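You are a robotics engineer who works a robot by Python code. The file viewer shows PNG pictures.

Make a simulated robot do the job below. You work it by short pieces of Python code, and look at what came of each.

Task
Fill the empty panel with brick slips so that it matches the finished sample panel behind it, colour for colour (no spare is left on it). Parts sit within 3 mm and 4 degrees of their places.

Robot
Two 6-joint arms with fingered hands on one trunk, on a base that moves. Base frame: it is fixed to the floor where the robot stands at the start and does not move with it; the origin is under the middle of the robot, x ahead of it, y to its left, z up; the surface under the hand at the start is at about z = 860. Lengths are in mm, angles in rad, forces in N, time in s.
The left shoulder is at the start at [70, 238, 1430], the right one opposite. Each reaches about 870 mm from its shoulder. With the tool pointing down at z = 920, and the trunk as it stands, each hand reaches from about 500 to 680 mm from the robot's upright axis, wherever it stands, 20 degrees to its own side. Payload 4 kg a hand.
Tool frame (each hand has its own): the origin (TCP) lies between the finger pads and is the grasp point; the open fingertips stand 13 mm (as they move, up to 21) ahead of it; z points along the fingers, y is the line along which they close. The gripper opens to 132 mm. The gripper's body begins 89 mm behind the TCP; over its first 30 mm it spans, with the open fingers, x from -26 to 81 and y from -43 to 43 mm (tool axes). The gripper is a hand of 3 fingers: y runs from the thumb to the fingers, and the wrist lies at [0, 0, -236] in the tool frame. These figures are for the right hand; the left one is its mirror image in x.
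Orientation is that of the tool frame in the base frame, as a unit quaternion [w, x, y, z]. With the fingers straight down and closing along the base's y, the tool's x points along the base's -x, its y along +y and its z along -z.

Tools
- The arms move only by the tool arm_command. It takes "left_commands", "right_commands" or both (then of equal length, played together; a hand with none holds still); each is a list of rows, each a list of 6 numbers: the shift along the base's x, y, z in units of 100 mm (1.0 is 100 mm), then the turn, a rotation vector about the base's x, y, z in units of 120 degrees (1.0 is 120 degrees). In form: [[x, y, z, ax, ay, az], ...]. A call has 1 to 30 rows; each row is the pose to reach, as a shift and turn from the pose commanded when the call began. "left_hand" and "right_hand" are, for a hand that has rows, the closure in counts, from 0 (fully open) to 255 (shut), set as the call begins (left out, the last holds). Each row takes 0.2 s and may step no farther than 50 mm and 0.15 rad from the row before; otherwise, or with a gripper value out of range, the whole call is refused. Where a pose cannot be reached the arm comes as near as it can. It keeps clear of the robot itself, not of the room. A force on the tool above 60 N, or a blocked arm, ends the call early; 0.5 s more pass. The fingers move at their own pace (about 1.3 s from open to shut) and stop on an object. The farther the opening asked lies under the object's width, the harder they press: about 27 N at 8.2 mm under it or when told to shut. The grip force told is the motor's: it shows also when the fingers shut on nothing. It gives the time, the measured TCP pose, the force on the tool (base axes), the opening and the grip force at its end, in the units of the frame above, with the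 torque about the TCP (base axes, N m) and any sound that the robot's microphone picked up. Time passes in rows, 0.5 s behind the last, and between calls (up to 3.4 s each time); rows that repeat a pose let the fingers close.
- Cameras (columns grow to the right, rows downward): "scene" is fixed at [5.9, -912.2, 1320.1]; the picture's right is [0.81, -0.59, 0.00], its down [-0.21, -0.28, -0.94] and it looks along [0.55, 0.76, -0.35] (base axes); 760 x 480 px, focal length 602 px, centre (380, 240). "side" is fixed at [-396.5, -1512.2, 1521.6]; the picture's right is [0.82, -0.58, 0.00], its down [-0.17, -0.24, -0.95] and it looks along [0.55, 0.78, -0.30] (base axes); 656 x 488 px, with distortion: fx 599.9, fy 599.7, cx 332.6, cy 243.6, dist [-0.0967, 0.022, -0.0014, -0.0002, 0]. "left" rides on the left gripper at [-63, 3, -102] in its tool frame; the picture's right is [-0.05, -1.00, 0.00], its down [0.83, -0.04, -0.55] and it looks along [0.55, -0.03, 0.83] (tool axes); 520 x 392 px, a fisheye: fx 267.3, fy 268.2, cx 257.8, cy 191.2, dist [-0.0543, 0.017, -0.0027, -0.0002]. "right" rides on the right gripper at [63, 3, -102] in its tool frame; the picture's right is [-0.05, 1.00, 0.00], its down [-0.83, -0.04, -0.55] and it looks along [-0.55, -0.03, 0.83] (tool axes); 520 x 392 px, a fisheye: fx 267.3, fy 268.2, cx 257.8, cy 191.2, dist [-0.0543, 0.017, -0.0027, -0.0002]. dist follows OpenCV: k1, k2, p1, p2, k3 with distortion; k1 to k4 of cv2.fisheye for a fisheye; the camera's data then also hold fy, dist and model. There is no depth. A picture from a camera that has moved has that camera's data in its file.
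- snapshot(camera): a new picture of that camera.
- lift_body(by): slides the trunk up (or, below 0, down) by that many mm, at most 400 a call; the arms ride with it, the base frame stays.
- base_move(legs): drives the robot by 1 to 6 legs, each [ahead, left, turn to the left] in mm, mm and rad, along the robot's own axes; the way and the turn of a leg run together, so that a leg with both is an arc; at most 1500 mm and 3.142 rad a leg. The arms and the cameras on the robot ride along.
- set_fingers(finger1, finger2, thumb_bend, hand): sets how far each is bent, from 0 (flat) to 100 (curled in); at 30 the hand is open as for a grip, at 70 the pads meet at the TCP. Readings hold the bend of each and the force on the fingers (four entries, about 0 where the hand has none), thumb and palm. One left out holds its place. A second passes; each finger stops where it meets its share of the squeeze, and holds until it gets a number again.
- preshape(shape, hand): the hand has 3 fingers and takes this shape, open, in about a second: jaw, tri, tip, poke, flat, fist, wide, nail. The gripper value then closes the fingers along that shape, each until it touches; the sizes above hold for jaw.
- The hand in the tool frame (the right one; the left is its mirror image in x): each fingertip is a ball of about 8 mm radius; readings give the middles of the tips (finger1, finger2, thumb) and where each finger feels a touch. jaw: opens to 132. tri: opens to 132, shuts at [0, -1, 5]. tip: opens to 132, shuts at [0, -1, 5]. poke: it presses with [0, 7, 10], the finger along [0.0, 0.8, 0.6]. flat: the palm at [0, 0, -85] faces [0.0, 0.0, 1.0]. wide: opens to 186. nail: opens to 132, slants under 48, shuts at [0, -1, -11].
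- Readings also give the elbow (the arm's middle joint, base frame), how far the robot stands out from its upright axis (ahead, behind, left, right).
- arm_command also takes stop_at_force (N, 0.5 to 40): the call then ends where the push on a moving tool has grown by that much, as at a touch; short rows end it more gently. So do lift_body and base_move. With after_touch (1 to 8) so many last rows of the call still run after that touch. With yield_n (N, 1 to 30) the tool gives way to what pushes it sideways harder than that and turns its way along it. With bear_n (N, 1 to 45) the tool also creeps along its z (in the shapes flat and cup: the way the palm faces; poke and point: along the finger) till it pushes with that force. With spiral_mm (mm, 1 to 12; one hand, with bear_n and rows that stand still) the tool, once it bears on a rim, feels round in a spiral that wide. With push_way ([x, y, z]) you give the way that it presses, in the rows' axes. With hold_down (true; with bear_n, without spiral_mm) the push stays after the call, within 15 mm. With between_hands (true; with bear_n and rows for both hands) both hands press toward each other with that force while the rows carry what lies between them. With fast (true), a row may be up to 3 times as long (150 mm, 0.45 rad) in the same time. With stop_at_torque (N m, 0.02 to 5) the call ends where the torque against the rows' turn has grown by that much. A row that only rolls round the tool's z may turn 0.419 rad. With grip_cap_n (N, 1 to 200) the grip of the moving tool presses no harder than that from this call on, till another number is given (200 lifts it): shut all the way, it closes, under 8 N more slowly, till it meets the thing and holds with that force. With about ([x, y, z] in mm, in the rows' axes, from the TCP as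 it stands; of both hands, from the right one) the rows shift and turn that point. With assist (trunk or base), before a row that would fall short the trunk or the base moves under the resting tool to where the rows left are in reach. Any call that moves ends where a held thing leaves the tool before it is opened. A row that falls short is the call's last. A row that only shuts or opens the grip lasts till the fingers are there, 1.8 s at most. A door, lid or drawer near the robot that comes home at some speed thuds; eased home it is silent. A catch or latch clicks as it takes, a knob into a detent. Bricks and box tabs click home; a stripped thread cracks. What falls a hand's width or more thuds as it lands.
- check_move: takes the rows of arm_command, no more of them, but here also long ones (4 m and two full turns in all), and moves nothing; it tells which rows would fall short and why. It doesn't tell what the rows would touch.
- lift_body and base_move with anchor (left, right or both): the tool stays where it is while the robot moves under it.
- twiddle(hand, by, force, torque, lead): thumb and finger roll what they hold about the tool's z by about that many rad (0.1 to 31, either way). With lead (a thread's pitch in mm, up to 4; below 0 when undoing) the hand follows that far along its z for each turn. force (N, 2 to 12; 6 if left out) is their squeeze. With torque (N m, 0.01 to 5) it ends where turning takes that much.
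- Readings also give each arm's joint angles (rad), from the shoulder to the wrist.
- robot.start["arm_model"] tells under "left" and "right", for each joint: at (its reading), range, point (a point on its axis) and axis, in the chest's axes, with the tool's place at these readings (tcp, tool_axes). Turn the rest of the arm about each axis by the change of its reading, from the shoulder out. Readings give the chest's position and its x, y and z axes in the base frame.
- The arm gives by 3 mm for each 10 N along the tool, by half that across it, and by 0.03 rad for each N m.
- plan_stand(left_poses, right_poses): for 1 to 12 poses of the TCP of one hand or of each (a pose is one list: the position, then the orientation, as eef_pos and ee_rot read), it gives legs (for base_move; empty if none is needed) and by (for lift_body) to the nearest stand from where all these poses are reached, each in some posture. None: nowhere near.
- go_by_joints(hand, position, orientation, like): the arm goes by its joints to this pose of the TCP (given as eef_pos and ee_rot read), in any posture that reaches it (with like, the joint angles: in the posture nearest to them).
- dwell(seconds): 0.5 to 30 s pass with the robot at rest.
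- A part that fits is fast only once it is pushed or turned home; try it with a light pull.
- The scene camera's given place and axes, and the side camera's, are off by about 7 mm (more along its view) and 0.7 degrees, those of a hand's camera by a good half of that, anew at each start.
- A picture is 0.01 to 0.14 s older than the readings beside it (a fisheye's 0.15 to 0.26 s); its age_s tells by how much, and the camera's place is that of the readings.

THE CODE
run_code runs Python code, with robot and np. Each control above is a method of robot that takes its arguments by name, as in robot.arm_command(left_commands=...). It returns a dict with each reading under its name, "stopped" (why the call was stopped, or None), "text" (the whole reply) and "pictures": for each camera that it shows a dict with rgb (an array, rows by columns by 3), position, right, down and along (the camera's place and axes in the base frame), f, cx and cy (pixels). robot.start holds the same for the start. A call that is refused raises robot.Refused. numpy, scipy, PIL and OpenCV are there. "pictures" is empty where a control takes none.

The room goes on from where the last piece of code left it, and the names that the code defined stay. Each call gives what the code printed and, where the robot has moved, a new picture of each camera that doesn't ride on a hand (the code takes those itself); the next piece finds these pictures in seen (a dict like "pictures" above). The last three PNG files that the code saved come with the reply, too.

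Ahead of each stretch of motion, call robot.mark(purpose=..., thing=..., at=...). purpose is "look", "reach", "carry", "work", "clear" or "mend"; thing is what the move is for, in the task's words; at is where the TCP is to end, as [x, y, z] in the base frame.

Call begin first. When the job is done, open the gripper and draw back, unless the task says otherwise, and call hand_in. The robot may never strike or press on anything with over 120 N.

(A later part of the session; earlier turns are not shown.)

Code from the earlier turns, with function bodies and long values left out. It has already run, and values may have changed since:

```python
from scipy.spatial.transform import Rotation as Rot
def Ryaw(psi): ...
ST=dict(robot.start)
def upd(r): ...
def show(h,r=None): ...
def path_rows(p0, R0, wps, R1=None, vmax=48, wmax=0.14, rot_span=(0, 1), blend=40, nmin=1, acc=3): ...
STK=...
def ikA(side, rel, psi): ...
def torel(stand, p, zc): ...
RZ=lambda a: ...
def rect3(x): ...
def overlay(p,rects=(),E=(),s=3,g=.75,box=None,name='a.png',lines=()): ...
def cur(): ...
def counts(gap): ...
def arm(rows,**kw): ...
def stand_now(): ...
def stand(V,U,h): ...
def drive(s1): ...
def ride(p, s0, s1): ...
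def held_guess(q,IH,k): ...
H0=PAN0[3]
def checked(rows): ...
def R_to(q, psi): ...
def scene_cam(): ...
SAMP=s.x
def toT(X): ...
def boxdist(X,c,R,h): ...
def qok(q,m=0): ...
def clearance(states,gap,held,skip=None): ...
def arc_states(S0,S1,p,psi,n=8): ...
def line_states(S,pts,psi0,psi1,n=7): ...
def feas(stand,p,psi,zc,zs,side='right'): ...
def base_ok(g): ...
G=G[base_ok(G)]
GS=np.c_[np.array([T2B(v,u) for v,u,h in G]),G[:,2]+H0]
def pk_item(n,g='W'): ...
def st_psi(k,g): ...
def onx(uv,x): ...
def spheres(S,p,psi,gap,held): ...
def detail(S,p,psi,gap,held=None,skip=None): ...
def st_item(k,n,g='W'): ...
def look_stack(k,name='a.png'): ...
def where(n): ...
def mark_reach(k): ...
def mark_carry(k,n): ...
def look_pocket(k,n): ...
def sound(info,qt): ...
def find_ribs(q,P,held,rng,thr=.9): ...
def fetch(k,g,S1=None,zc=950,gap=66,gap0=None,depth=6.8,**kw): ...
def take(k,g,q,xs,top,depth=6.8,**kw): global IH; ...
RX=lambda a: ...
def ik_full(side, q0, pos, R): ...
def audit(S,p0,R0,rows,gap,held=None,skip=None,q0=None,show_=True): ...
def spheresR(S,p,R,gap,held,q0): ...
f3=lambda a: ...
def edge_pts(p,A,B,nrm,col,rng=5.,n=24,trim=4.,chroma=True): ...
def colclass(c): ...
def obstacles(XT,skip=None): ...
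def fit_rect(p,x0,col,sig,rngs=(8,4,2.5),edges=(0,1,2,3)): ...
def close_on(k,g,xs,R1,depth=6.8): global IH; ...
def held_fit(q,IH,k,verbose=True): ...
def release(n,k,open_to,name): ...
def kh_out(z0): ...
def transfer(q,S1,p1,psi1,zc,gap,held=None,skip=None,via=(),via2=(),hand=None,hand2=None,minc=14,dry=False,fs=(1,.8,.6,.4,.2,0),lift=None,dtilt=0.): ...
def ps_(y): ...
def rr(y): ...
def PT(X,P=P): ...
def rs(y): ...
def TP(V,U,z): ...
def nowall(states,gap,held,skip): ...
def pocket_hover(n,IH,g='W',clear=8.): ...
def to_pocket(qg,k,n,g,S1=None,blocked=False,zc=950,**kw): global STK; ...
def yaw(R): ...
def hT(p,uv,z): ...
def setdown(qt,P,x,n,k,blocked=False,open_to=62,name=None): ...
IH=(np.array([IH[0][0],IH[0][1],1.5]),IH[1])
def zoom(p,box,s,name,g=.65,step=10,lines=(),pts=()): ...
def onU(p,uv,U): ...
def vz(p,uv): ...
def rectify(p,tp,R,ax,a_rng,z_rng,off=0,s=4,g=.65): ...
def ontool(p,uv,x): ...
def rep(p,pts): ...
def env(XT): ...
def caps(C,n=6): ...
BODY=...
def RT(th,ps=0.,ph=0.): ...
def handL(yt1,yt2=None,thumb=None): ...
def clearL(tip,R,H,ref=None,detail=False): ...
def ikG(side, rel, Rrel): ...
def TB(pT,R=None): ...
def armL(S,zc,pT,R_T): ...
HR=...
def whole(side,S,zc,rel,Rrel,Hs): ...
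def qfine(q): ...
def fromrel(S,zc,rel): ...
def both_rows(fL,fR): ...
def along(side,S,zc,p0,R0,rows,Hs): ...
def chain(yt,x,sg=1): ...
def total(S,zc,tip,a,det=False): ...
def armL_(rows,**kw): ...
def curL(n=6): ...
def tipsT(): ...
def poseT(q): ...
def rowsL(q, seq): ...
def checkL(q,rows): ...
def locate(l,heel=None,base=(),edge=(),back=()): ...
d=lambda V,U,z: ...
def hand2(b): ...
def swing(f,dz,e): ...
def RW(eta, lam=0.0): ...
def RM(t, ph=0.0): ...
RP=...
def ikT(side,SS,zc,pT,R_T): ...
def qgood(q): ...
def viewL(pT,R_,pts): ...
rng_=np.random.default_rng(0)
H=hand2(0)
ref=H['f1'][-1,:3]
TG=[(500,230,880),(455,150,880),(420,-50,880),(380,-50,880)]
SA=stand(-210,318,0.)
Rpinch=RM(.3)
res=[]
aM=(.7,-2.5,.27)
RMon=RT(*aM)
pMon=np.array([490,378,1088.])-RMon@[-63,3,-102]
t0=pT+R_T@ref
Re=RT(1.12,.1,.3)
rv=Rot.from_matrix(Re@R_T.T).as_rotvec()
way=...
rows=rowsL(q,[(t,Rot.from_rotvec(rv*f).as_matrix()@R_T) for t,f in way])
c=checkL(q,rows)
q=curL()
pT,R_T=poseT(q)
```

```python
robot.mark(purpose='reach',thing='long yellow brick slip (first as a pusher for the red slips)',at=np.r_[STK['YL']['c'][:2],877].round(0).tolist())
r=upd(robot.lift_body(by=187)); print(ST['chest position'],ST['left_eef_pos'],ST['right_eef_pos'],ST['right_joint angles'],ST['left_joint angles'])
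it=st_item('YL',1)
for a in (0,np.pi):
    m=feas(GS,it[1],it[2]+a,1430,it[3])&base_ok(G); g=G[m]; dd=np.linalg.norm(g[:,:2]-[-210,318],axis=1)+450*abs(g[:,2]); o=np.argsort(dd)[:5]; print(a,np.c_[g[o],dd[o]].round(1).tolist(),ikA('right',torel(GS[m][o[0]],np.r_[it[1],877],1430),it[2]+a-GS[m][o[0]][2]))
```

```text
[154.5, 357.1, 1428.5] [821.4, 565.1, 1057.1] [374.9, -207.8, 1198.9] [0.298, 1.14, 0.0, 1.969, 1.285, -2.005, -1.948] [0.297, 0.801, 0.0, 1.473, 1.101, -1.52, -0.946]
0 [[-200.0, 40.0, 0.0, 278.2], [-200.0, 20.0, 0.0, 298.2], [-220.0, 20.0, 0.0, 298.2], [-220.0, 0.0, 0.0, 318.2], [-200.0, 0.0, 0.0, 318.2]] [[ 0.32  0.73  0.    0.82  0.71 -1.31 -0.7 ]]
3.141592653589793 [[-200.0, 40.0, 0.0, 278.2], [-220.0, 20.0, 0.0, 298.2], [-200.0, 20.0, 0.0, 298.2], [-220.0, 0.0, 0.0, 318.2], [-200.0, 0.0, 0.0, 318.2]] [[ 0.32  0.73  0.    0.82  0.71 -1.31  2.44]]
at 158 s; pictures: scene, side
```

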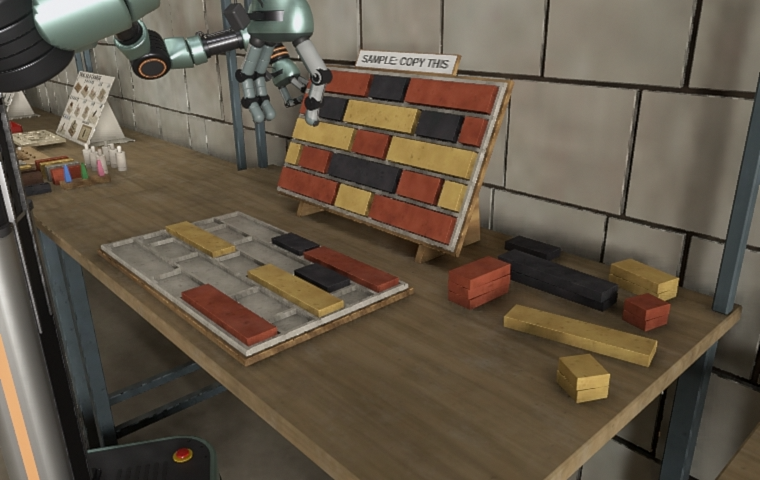

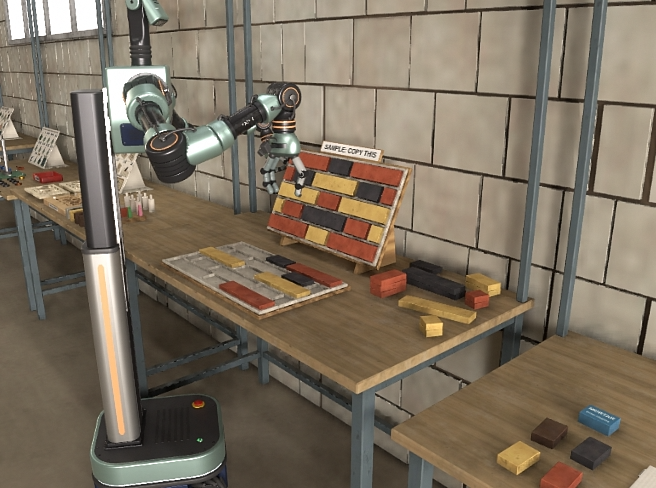

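```python
HLs=np.vstack(list(H.values())); SP=stand(-210,20,0.); S0=stand_now(); zc=1428.5
def rel_of(S,pT,R_T,zc=1428.5): p,R=TB(pT,R_T); return torel(S,p,zc)[0],RZ(-S[2])@R
def abs_of(S,rel,Rr,zc=1428.5): return fromrel(S,zc,rel),RZ(S[2])@Rr
def sweep(side,S0,S1,rel,Rr,Hs):
    out={}
    for m in [a[0] for a in arc_states(S0,S1,np.zeros(3),0,n=9)]:
        q_,c=whole(side,m,1428.5,rel,Rr,Hs)
        for k,v in c.items(): out[k]=min(out.get(k,999),v)
    return q_.round(2),{k:v for k,v in out.items() if v<70}
relLp,RrLp=rel_of(SP,(235,350,1040),RT(.95,-1.2,.25)); print(sweep('left',S0,SP,relLp,RrLp,HLs),sweep('left',SP,SA,relLp,RrLp,HLs))
psY=st_psi('YL','W'); cY=STK['YL']['c']; relRp=torel(SP,np.r_[cY[:2],965],zc)[0]; RrRp=RZ(-SP[2])@Ryaw(psY); print(sweep('right',S0,SP,relRp,RrRp,HR))
ql=curL(); qr=cur(); pL1,RL1=abs_of(S0,relLp,RrLp); pR1,_=abs_of(S0,relRp,RrRp); dpsi=psY-(SP[2]-S0[2])-yaw(qr['tR']); print(dpsi)
rl,rr_=both_rows(lambda n:path_rows(ql['tp'],ql['tR'],[pL1],RL1,nmin=n),lambda n:path_rows(qr['tp'],qr['tR'],[pR1],np.array([0,0,dpsi]),nmin=n)); print(len(rl),len(rr_))
along('left',S0,zc,ql['tp'],ql['tR'],rl,HLs); along('right',S0,zc,qr['tp'],qr['tR'],rr_,HR)
print(robot.check_move(left_commands=rl.tolist(),right_commands=rr_.tolist())['text'].split('\n')[0])
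```

```text
(array([-0.03,  0.87, -0.  ,  1.75,  1.45, -1.42, -0.01]), {'sample': 27.1}) (array([-0.03,  0.87, -0.  ,  1.75,  1.45, -1.42, -0.01]), {'sample': 38.9})
(array([ 0.21,  0.86,  0.  ,  1.2 ,  0.83, -1.53, -0.49]), {'YL': 63.4, 'KL': 65.7, 'YQ': 63.1})
-2.1328319609898543
18 18
left {'sample': 25.6} q [-0.03  0.79 -0.    1.45  1.1  -1.55 -0.93] [ 0.31  0.87 -0.    1.75  1.45 -1.42 -0.01] step 0.06
right {} q [ 0.09  0.86  0.    1.2   0.82 -2.01 -1.87] [ 0.29  1.16  0.    1.95  1.25 -1.54 -0.49] step 0.09
every row is in reach
at 158 s; pictures: scene, side
```

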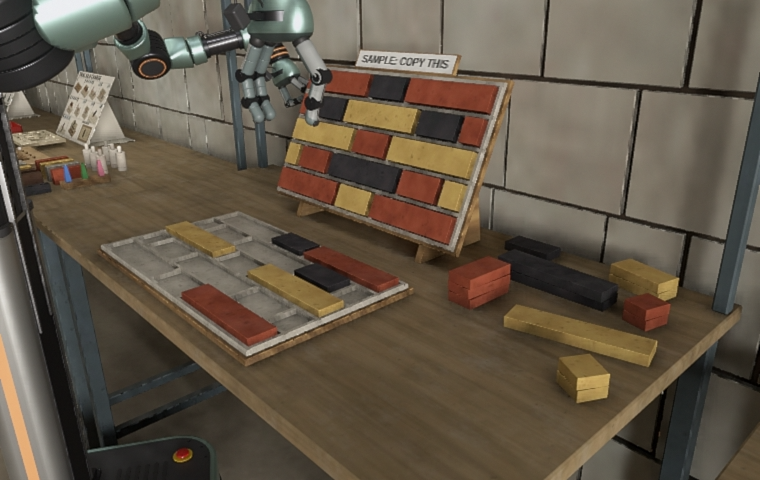

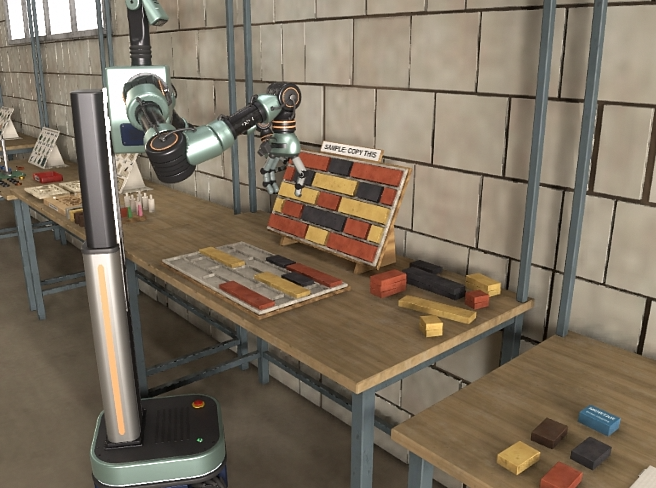

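```python
relLp,RrLp=rel_of(SP,(225,365,1045),RT(.85,-2.25,.27)); print(sweep('left',S0,SP,relLp,RrLp,HLs),sweep('left',SP,SA,relLp,RrLp,HLs))
pL1,RL1=abs_of(S0,relLp,RrLp)
rl,rr_=both_rows(lambda n:path_rows(ql['tp'],ql['tR'],[pL1],RL1,nmin=n,rot_span=(.04,1)),lambda n:path_rows(qr['tp'],qr['tR'],[pR1],np.array([0,0,dpsi]),nmin=n)); print(len(rl),len(rr_))
c=along('left',S0,zc,ql['tp'],ql['tR'],rl,HLs); along('right',S0,zc,qr['tp'],qr['tR'],rr_,HR); assert min(c.values())>18 and min(list(sweep('left',S0,SP,relLp,RrLp,HLs)[1].values())+[99])>22
t=robot.check_move(left_commands=rl.tolist(),right_commands=rr_.tolist())['text']; assert 'every row' in t,t
r=upd(robot.arm_command(left_commands=rl.tolist(),right_commands=rr_.tolist(),right_hand=counts(68))); show('left'); show('right')
r=drive(SP); print([l for l in r['text'].split('\n') if 'cut' in l]); assert ST['stopped'] is None
q=cur(); rows=path_rows(q['tp'],q['tR'],[np.r_[cY[:2],918]],R_to(q,psY),nmin=3); arm(checked(rows))
q,xs,top=look_stack('YL')
```

```text
(array([-0.13,  1.  , -0.  ,  1.71,  1.68, -1.28,  0.94]), {}) (array([-0.13,  1.  , -0.  ,  1.71,  1.68, -1.28,  0.94]), {})
18 18
left {} q [-0.13  0.79 -0.    1.46  1.09 -1.61 -0.93] [ 0.3   1.   -0.    1.71  1.68 -1.28  0.94] step 0.12
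right {} q [ 0.09  0.86  0.    1.2   0.82 -2.01 -1.87] [ 0.29  1.16  0.    1.95  1.25 -1.54 -0.49] step 0.09
left t 161.8 pos [ 683.1  516.4 1046.1] yaw 0.437 tilt [ -77.33 -653.11] F [-0.4, -0.9, 0.5] T [0.0, 0.02, -0.02] gap 58.2 grip 0.1 q [-0.14, 1.018, 0.0, 1.728, 1.693, -1.271, 0.956] stop None
right t 161.8 pos [ 336.9 -352.   962.6] yaw -0.169 tilt [-1.53 -1.29] F [0.5, 0.3, 0.3] T [0.02, -0.01, 0.0] gap 67.1 grip 0.1 q [0.199, 0.873, 0.0, 1.21, 0.846, -1.532, -0.49] stop None
drive [  90.04 -263.04    0.49] aim [203.25  87.04   0.11] got [204.3, 92.8, 0.103] t 164.4 stop None
[]
right t 165.3 pos [ 704.3 -449.3  920.2] yaw 0.324 tilt [-1.17 -1.62] F [0.4, 0.1, 0.9] T [0.02, 0.0, 0.0] gap 67.1 grip 0.0 q [0.251, 0.782, 0.0, 1.061, 0.756, -1.45, -0.571] stop None
YL [ 705.26 -448.      0.34  878.59] moved [0.18 1.39 0.02] dz -1.0 [(1, 45, 0.01, 0.17), (2, 16, 0.01, 0.16), (3, 46, -0.03, 0.24)]
at 165 s; pictures: scene, side, a.png
```

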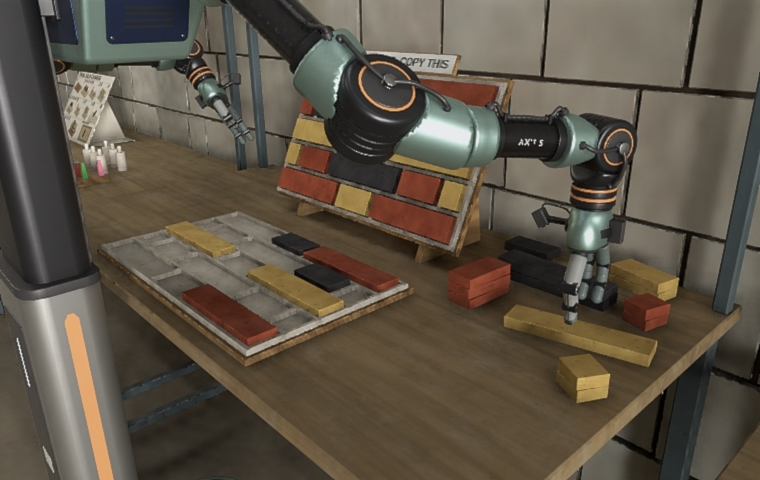

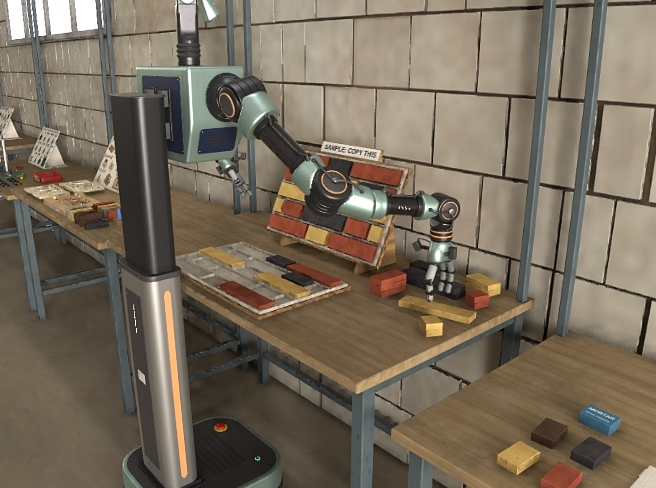

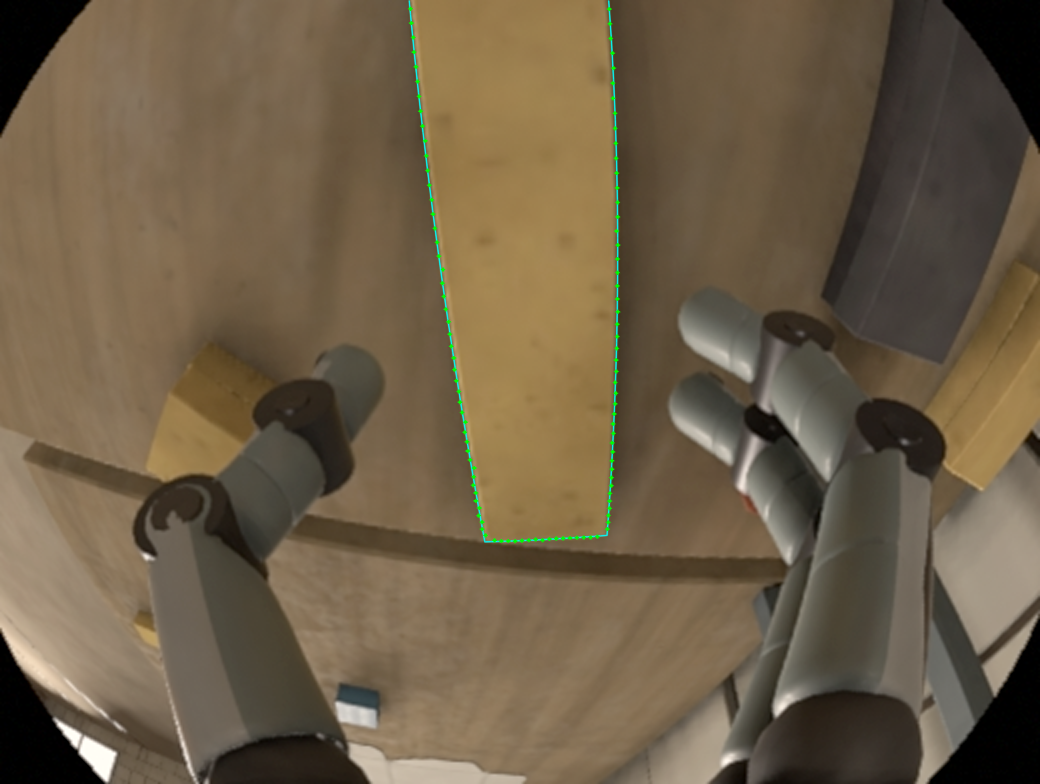

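```python
qg=take('YL','W',q,xs,top,depth=8.2)
STK['YL']['n']=0
robot.mark(purpose='carry',thing='long yellow brick slip, as a pusher under the sample panel',at=TB((230,100,886)).round(0).tolist())
S0=stand_now(); SA=stand(-210,320,0.); pA=TB((100,100,940)); psA=H0+np.pi/2
b=ride(pA,SA,S0); pb=psA-(SA[2]-S0[2]); up=np.r_[qg['tp'][:2],945]; print(toT(b))
st=line_states(S0,[up,b],yaw(qg['tR']),pb,n=12)+arc_states(S0,SA,b,pb); print(clearance(st,45,(211.5,50)))
rows=path_rows(qg['tp'],qg['tR'],[up,b],np.array([0,0,pb-yaw(qg['tR'])]),blend=[35],rot_span=(.22,1)); print(len(rows)); audit(S0,qg['tp'],qg['tR'],rows[2:],45,(211.5,50))
```

```text
grasp shift [  0.31   1.64 -44.37] 0.021
right t 166.5 pos [ 705.6 -448.   874.6] yaw 0.343 tilt [ 2.12 -3.94] F [-0.2, -0.2, 3.1] T [0.05, -0.15, 0.0] gap 67.2 grip 0.0 q [0.316, 0.7, 0.0, 0.876, 0.679, -1.337, -0.675] stop None
right t 167.6 pos [ 705.9 -447.9  874.1] yaw 0.343 tilt [ 3.27 -2.31] F [0.2, 1.3, 1.2] T [0.05, -0.14, -0.03] gap 46.5 grip 27.0 q [0.314, 0.702, 0.0, 0.88, 0.681, -1.337, -0.675] stop None
in hand [-0.31  0.45 -5.64] yaw -0.0024 [(1, 34, -0.03, 0.15), (2, 16, -0.02, 0.12), (3, 39, -0.05, 0.32)] tips [[12.3, 31.2, 3.5], [-12.0, 31.2, 5.3], [0.5, -30.2, 2.7]] [12.7, 13.2, 0.0, 0.1, 22.8, 0.0]
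[[ 100.34 -196.1   940.  ]]
(7.6, 'RH')
14
audit {'sample': 31, 'panel': 31, 'RH': 8} q [-0.32 -0.1   0.    2.17 -0.09 -1.84 -1.63]
at 168 s; pictures: scene, side, a.png
```

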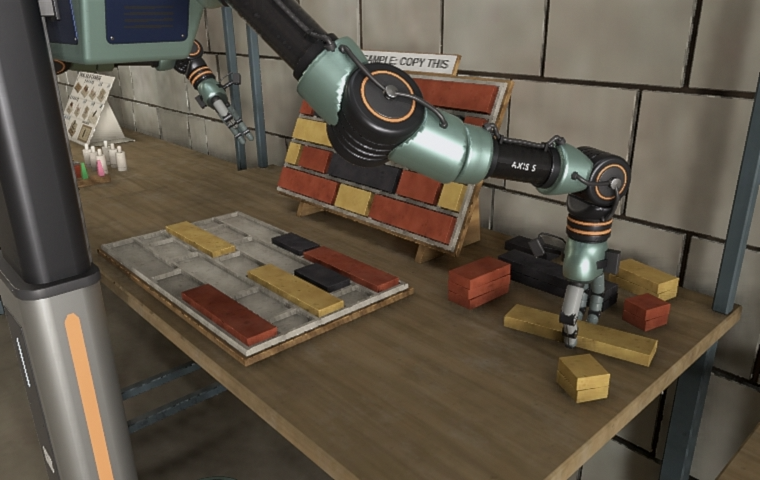

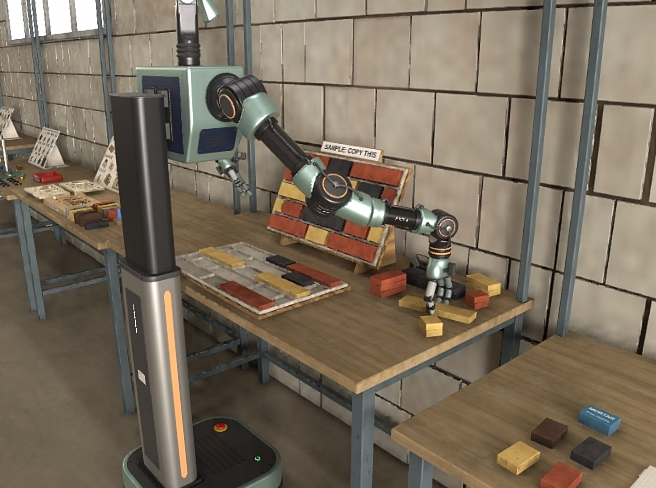

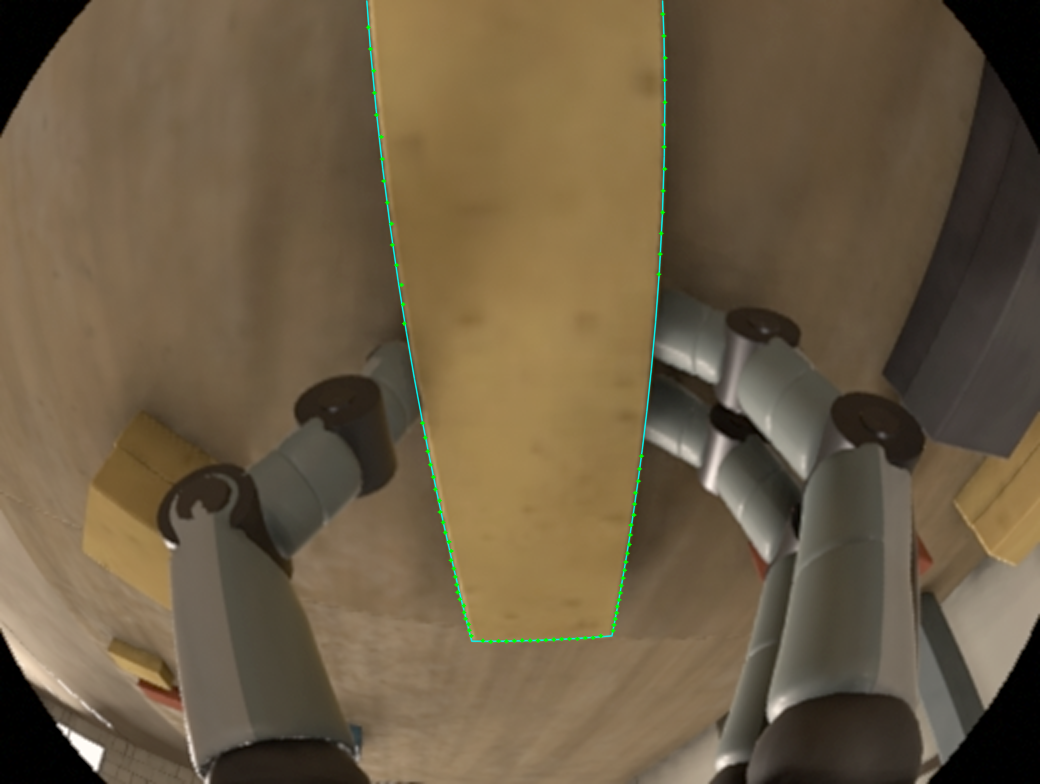

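```python
pA=TB((108,100,950)); b=ride(pA,SA,S0); up=np.r_[qg['tp'][:2],965]
rows=path_rows(qg['tp'],qg['tR'],[up,b],np.array([0,0,pb-yaw(qg['tR'])]),blend=[35],rot_span=(.22,1)); best,_=audit(S0,qg['tp'],qg['tR'],rows[2:],45,(211.5,50)); assert min(v for k,v in best.items() if k!='table')>17
print(clearance(arc_states(S0,SA,b,pb),45,(211.5,50)))
arm(checked(rows)); assert ST['right_grasp_force']>12
r=drive(SA); print([l for l in r['text'].split('\n') if 'cut' in l]); show('right')
q=cur(); x,E=held_fit(q,IH,'YL'); print(toT(np.array([x[0],x[1],x[3]])),x[2]-H0); overlay(q,[rect3(x)],E,s=2)
```

```text
audit {'sample': 29, 'RH': 21} q [-0.29 -0.1   0.    2.18 -0.09 -1.88 -1.63]
(41.0, 'panel')
right t 170.9 pos [541.8 -91.2 951.4] yaw 1.673 tilt [ 0.2  -3.99] F [-0.3, 0.4, -3.8] T [0.0, -0.02, 0.02] gap 45.7 grip 27.3 q [-0.293, -0.117, 0.0, 2.194, -0.119, -1.894, -1.642] stop None
drive [ -2.39 294.37   0.01] aim [170.74 385.27   0.11] got [171.3, 379.5, 0.106] t 173.4 stop None
[]
right t 173.4 pos [509.6 198.1 950. ] yaw 1.673 tilt [ 0.2  -3.99] F [-0.5, 1.3, -2.4] T [0.0, -0.01, 0.01] gap 45.7 grip 27.3 q [-0.29, -0.115, 0.0, 2.189, -0.119, -1.892, -1.639] stop None
held in hand [ 1.31  0.4  -5.2 ] was [-0.31  0.45 -5.64] yaw in hand -0.0053 pitch,roll [2.68 7.52] [(1, 31, 0.01, 0.14), (2, 16, 0.06, 0.18), (3, 35, 0.01, 0.22)]
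[[107.68  97.34 955.27]] 1.5586719448847453
at 173 s; pictures: scene, side, a.png
```

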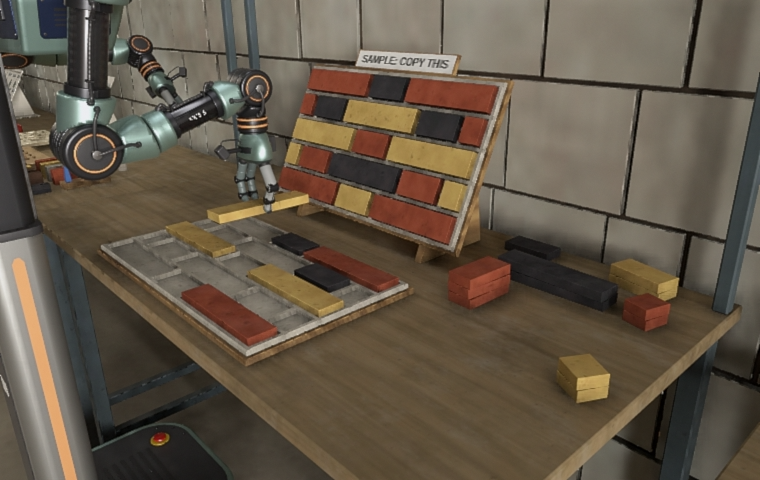

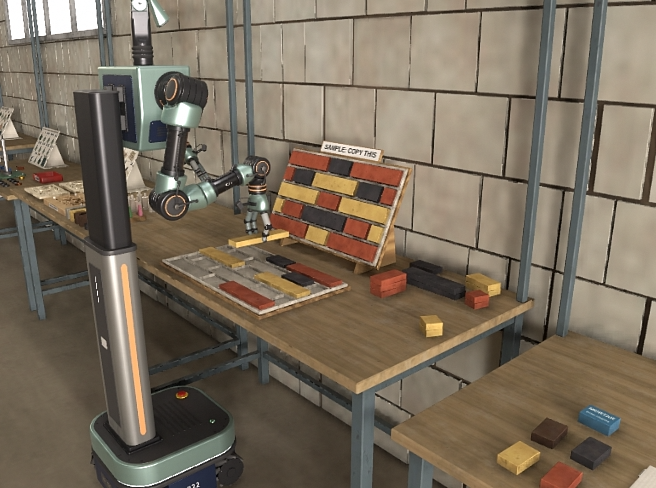

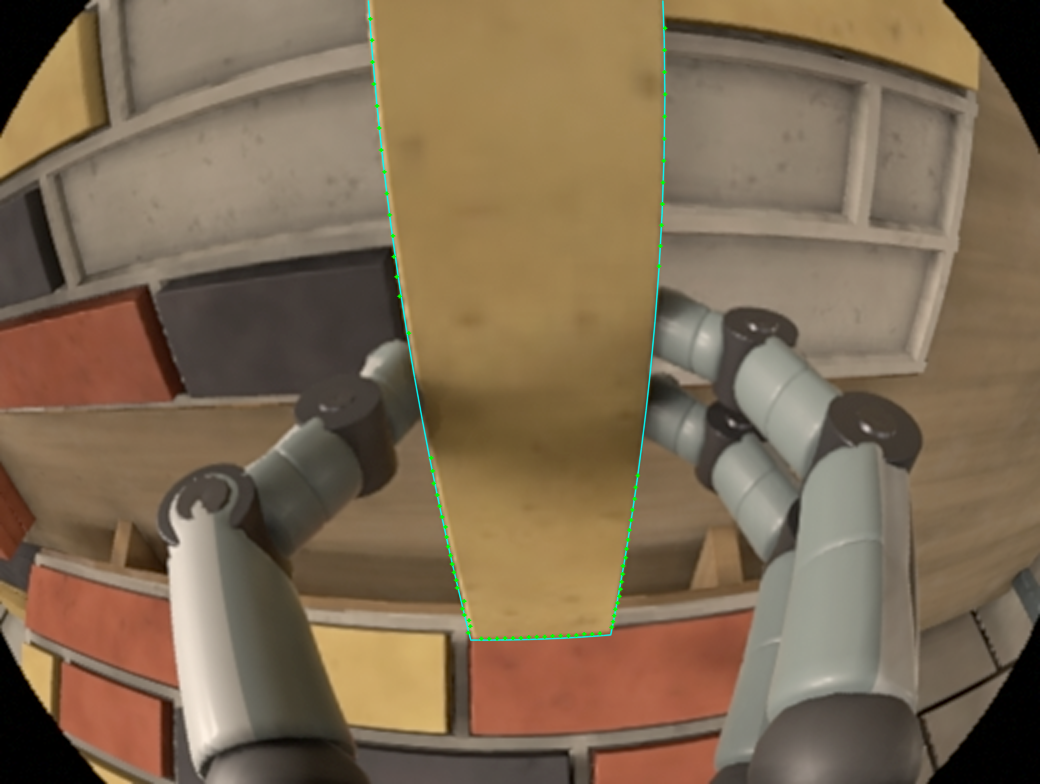

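```python
def envF(XT):
    # the sample seen from the front: board, ribs and laid slips
    a=SAMP[3]; up=np.array([np.sin(a),0,np.cos(a)]); nr=np.array([-np.cos(a),0,np.sin(a)]); R=np.c_[nr,[0,1,0],up]; o=np.array(SAMP[:3])
    return np.minimum(boxdist(XT,o+up*156-nr*8,R,np.array([8.5,297,167])),boxdist(XT,o+up*156+nr*5,R,np.array([5,275,150.5])))
def handR(y=31):
    ch=lambda x,sg:np.array([(x,sg*26,-94,12.5),(x,sg*(49+(y-31)*.25),-49,11.5),(x,sg*(41+(y-31)*.7),-19,10.5),(x,sg*y,4.5,8)],float)
    return np.vstack([caps(ch(12,1)),caps(ch(-12,1)),caps(ch(0,-1)),BODY*[-1,1,1,1],[(0,0,-236,42)]])
def rowsR(q,seq):
    return np.array([np.r_[(TB(p)-q['tp'])/100,Rot.from_matrix(RZ(H0)@R@q['tR'].T).as_rotvec()/np.radians(120)] for p,R in seq])
def frontclear(seq,y=31):
    Hh=handR(y); return [round(float((envF(np.array(p)+Hh[:,:3]@R.T)-Hh[:,3]).min()),1) for p,R in seq]
q=cur(); ql=curL(); print(poseT(q)[0],poseT(ql)[0])
way=[(110,935,0),(116,925,.01),(124,913,.035),(133,902,.075),(143,894,.115),(154,889.5,.13),(167,886.5,.13),(181,884,.127),(195,881.5,.122),(208,879,.116),(219,876.7,.11),(226,874.8,.105),(230,873.4,.101)]
seq=[((V-p*12.4*-1,98,u+12.4),RW(0,-p)) for V,u,p in way]; print(frontclear(seq)); rr_=rowsR(q,seq)
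pM,RMb=TB(pMon,RMon); rl=path_rows(ql['tp'],ql['tR'],[TB((415,470,1020)),pM],RMb,nmin=len(rr_),blend=[90]); print(len(rl),len(rr_))
along('left',stand_now(),1428.5,ql['tp'],ql['tR'],rl,HLs); along('right',stand_now(),1428.5,q['tp'],q['tR'],rr_,HR[:4])
print(robot.check_move(left_commands=rl.tolist(),right_commands=rr_.tolist())['text'].split('\n')[0])
```

```text
[107.38  96.92 950.07] [ 224.89  660.3  1043.56]
[138.1, 130.8, 120.8, 109.2, 96.7, 84.4, 71.1, 57.0, 43.0, 30.1, 19.2, 12.2, 8.3]
13 13
left {'wall': 24.6} q [-0.07 -0.11  0.    0.69  0.78 -1.57  0.97] [ 0.74  0.93  0.    1.68  1.63 -1.21  1.07] step 0.15
right {'sample': 7.2} q [-0.28 -0.13  0.    1.51 -0.13 -1.87 -1.65] [ 0.15 -0.06  0.    2.16 -0.06 -1.77 -1.57] step 0.09
every row is in reach
at 173 s; pictures: scene, side
```

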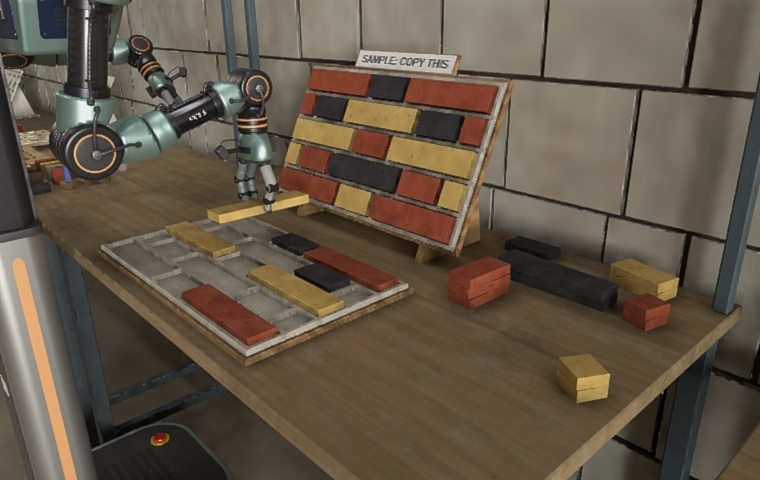

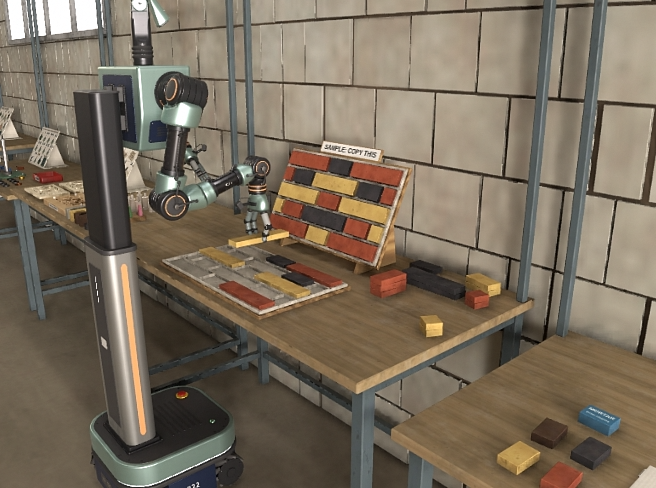

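```python
w=np.array(way[:6],float); w=np.r_[[[107.4,937.7,0]],w]; n=len(rl); s_=np.r_[0,np.cumsum(np.linalg.norm(np.diff(w[:,:2],axis=0),axis=1))]; f=np.arange(1,n+1)/n; f=(3*f*f-2*f**3)*s_[-1]
seq1=[((V+p*12.4,98,u+12.4),RW(0,-p)) for V,u,p in zip(*[np.interp(f,s_,w[:,j]) for j in range(3)])]; rr_=rowsR(q,seq1)
t=robot.check_move(left_commands=rl.tolist(),right_commands=rr_.tolist())['text']; assert 'every row' in t,t
r=upd(robot.arm_command(left_commands=rl.tolist(),right_commands=rr_.tolist())); show('left'); show('right')
q=cur(); x,E=held_fit(q,IH,'YL'); C=toT(rect3(x)); print(C.round(1)); overlay(q,[rect3(x)],E,s=2)
l=curL(10); lM=l; zoom(l,(0,0,520,392),2,'b.png',step=20)
```

```text
left t 177.0 pos [832.  445.  998.1] yaw 1.092 tilt [ 281.41 -708.77] F [-0.1, -0.1, -1.0] T [0.0, 0.04, -0.02] gap 58.2 grip 0.0 q [0.71, -0.124, 0.0, 0.778, 0.759, -1.248, 1.107] stop None
right t 177.0 pos [558.4 202.1 900.6] yaw 1.683 tilt [-125.49   -9.06] F [-0.4, -0.6, -3.7] T [0.01, -0.01, 0.01] gap 45.3 grip 26.6 q [-0.072, -0.07, 0.0, 1.831, -0.07, -1.881, -1.593] stop None
held in hand [ 1.23 -0.09 -5.4 ] was [-0.31  0.45 -5.64] yaw in hand -0.0041 pitch,roll [126.21  -1.82] [(1, 30, -0.02, 0.16), (2, 16, 0.05, 0.37), (3, 37, -0.01, 0.2)]
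[[ 51.6  71.4 919.7]
 [ 51.7 121.4 919.8]
 [261.5 121.1 893.2]
 [261.4  71.1 893.1]]
at 177 s; pictures: scene, side, a.png, b.png
```

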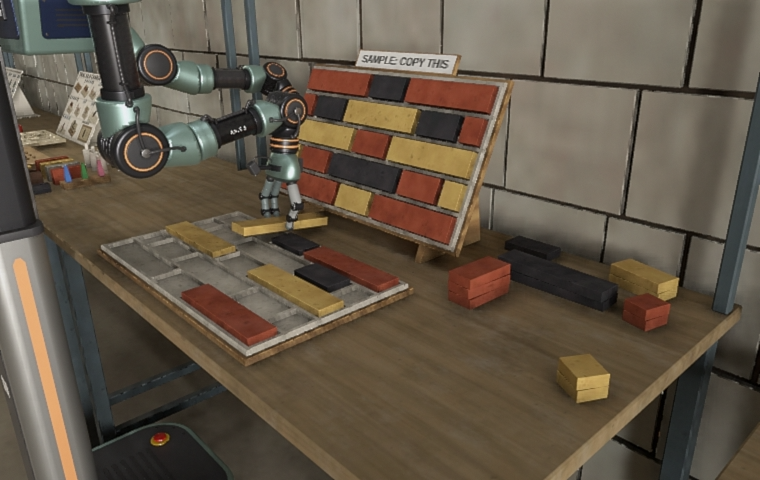

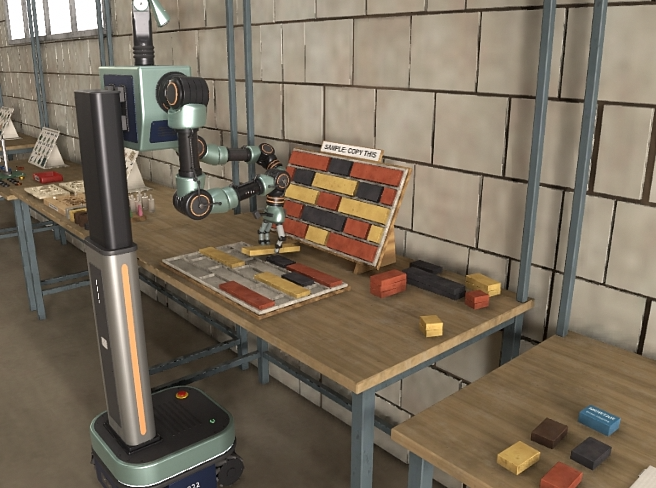

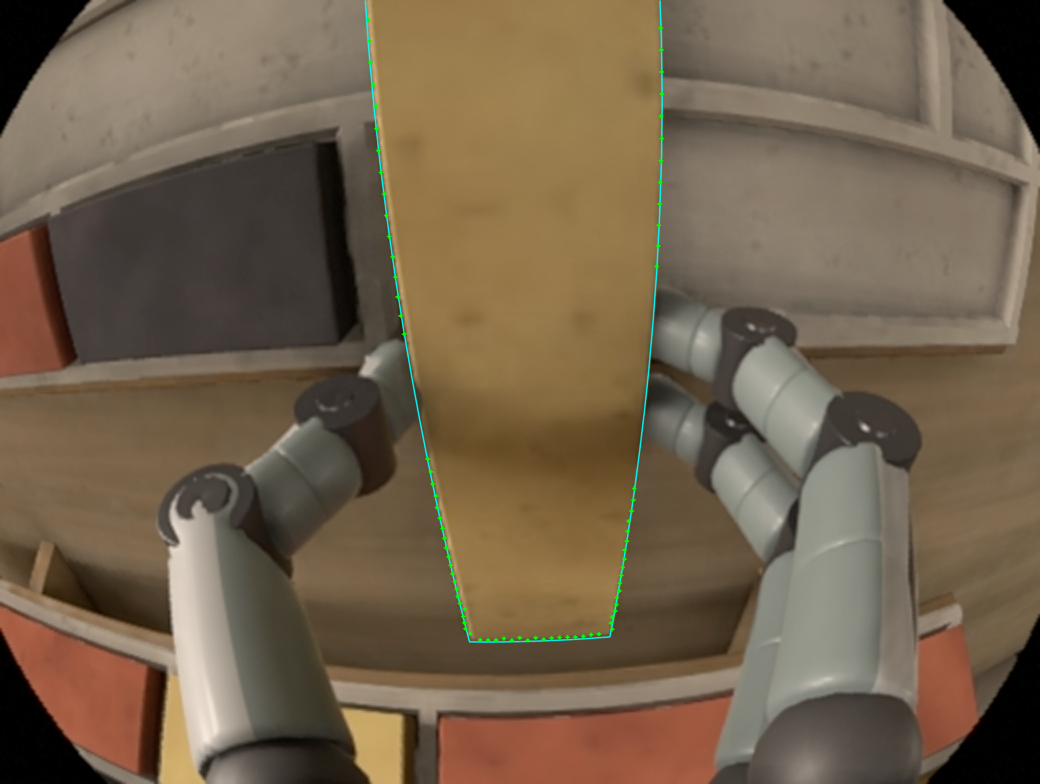

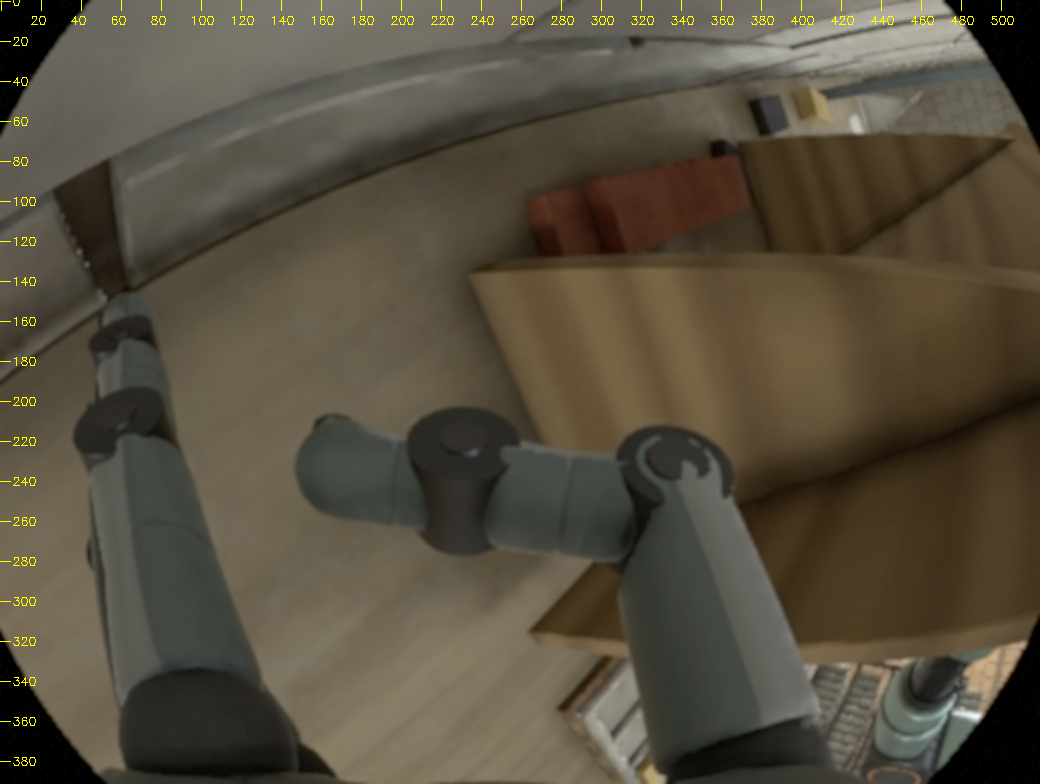

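```python
q=cur(); seq=[((V+p*12.4,98,u+12.4),RW(0,-p)) for V,u,p in way[6:]]; rows=rowsR(q,seq)
arm(checked(rows),stop_at_force=7)
q=cur(); zoom(q,(0,0,520,392),2,'a.png',step=20); print(poseT(q)[0])
zoom(lM,(230,40,430,170),6,'b.png',step=10)
```

```text
right t 180.8 pos [632.4 212.5 888. ] yaw 1.671 tilt [-101.48  -11.09] F [0.0, 0.2, -3.4] T [-0.01, -0.02, -0.01] gap 45.3 grip 27.2 q [0.145, -0.063, 0.0, 1.546, -0.061, -1.792, -1.566] stop None
[231.26  97.72 887.87]
at 181 s; pictures: scene, side, a.png, b.png
```

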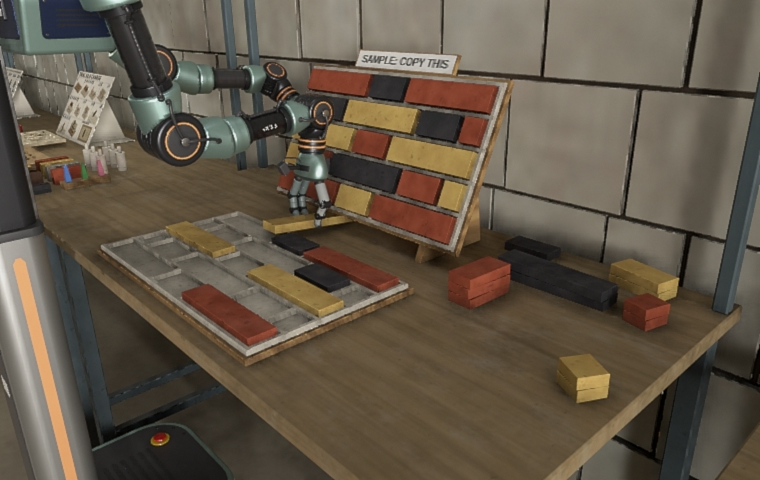

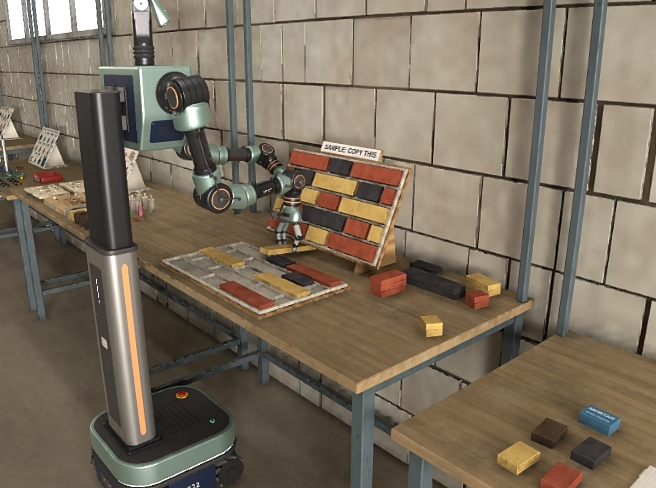

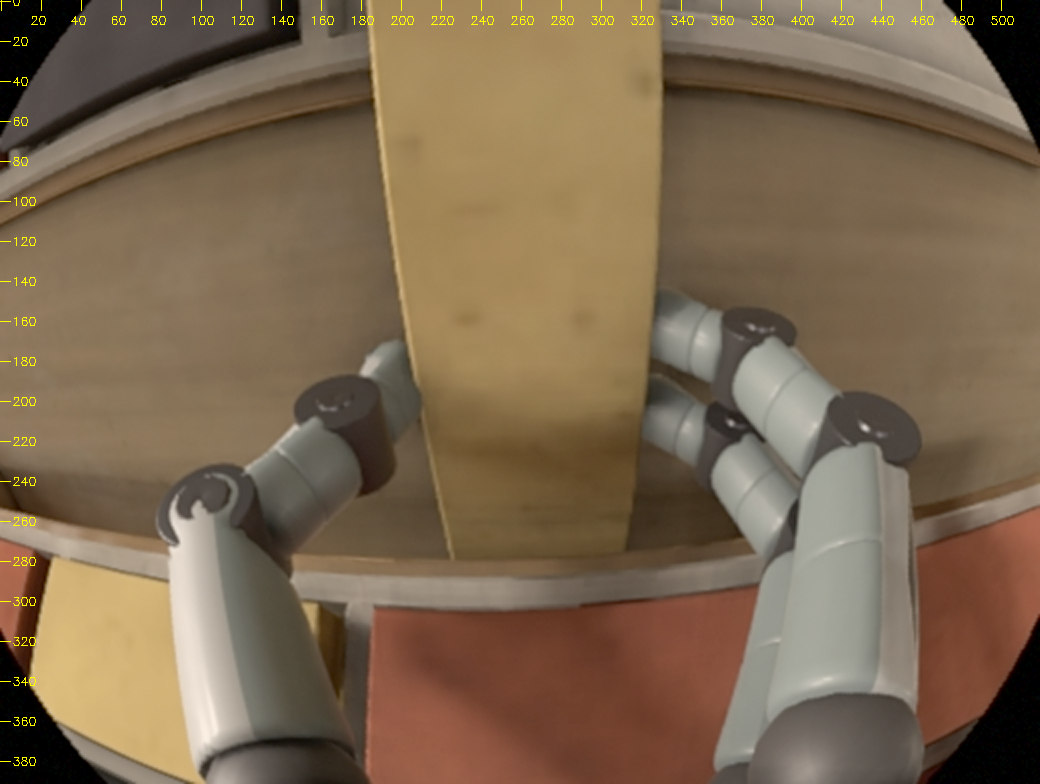

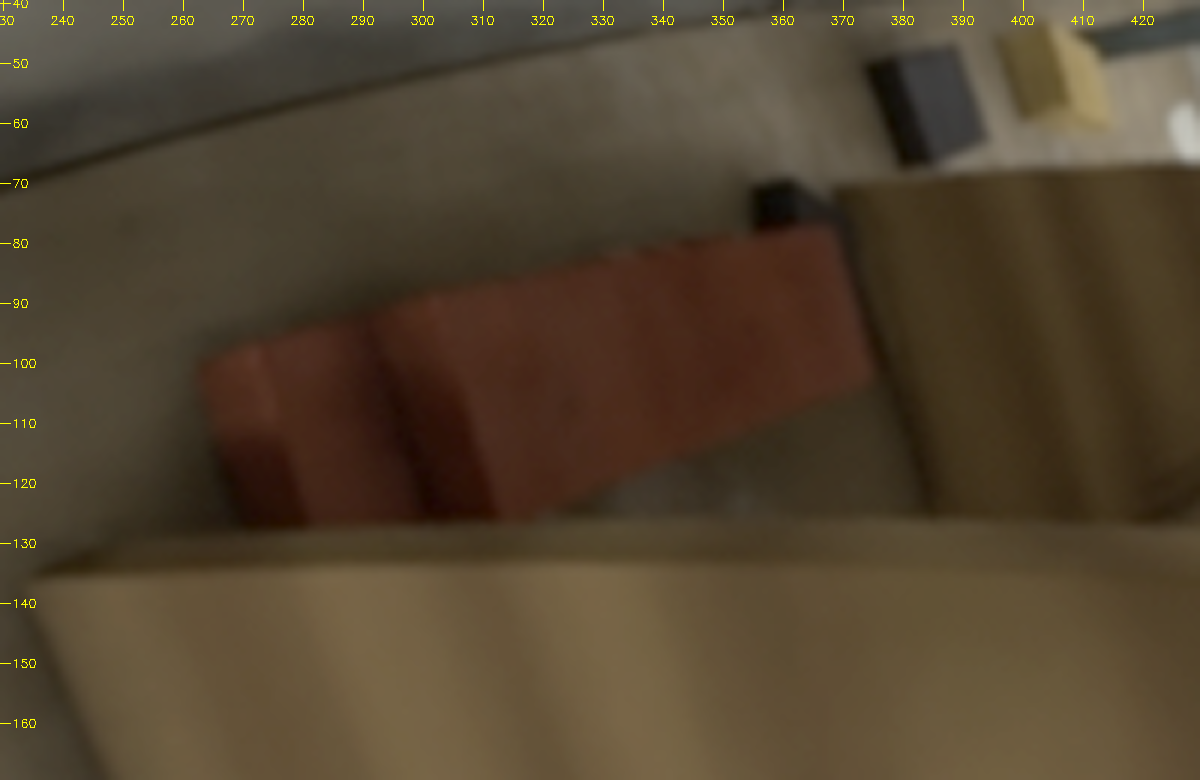

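```python
arm([d(0,3,-1.5),d(0,4.5,-3)])
q=cur(); pT0,R0_=poseT(q); print(pT0)
arm([[0]*6],right_hand=counts(59))
q=cur(); pT0,R0_=poseT(q); x0=held_guess(q,IH,'YL'); xs,ii,EE=fit_rect(q,x0,'Y',[.5,3,.03,1.5,.01,.01,.01,.004],rngs=(6,3,2.5),edges=(1,3)); print(ii,toT(rect3(xs)).round(1)); overlay(q,[rect3(xs)],EE,s=2)
```

```text
right t 181.5 pos [633.3 215.8 886.1] yaw 1.671 tilt [-99.5  -10.99] F [1.7, -1.2, 0.8] T [0.0, 0.0, 0.0] gap 45.3 grip 27.2 q [0.143, -0.072, 0.0, 1.541, -0.072, -1.782, -1.564] stop None
[230.91 102.04 886.86]
right t 183.1 pos [633.5 215.6 885.8] yaw 1.671 tilt [-101.48  -11.09] F [-0.2, -0.5, -0.5] T [-0.02, 0.0, 0.02] gap 58.3 grip 0.1 q [0.145, -0.072, 0.0, 1.538, -0.07, -1.784, -1.566] stop None
[(1, 15, 0.06, 0.14), (3, 27, 0.04, 0.12)] [[127.2  78.5 902.8]
 [127.8 128.5 902.6]
 [338.  125.9 880.2]
 [337.4  75.9 880.3]]
at 183 s; pictures: scene, side, a.png
```

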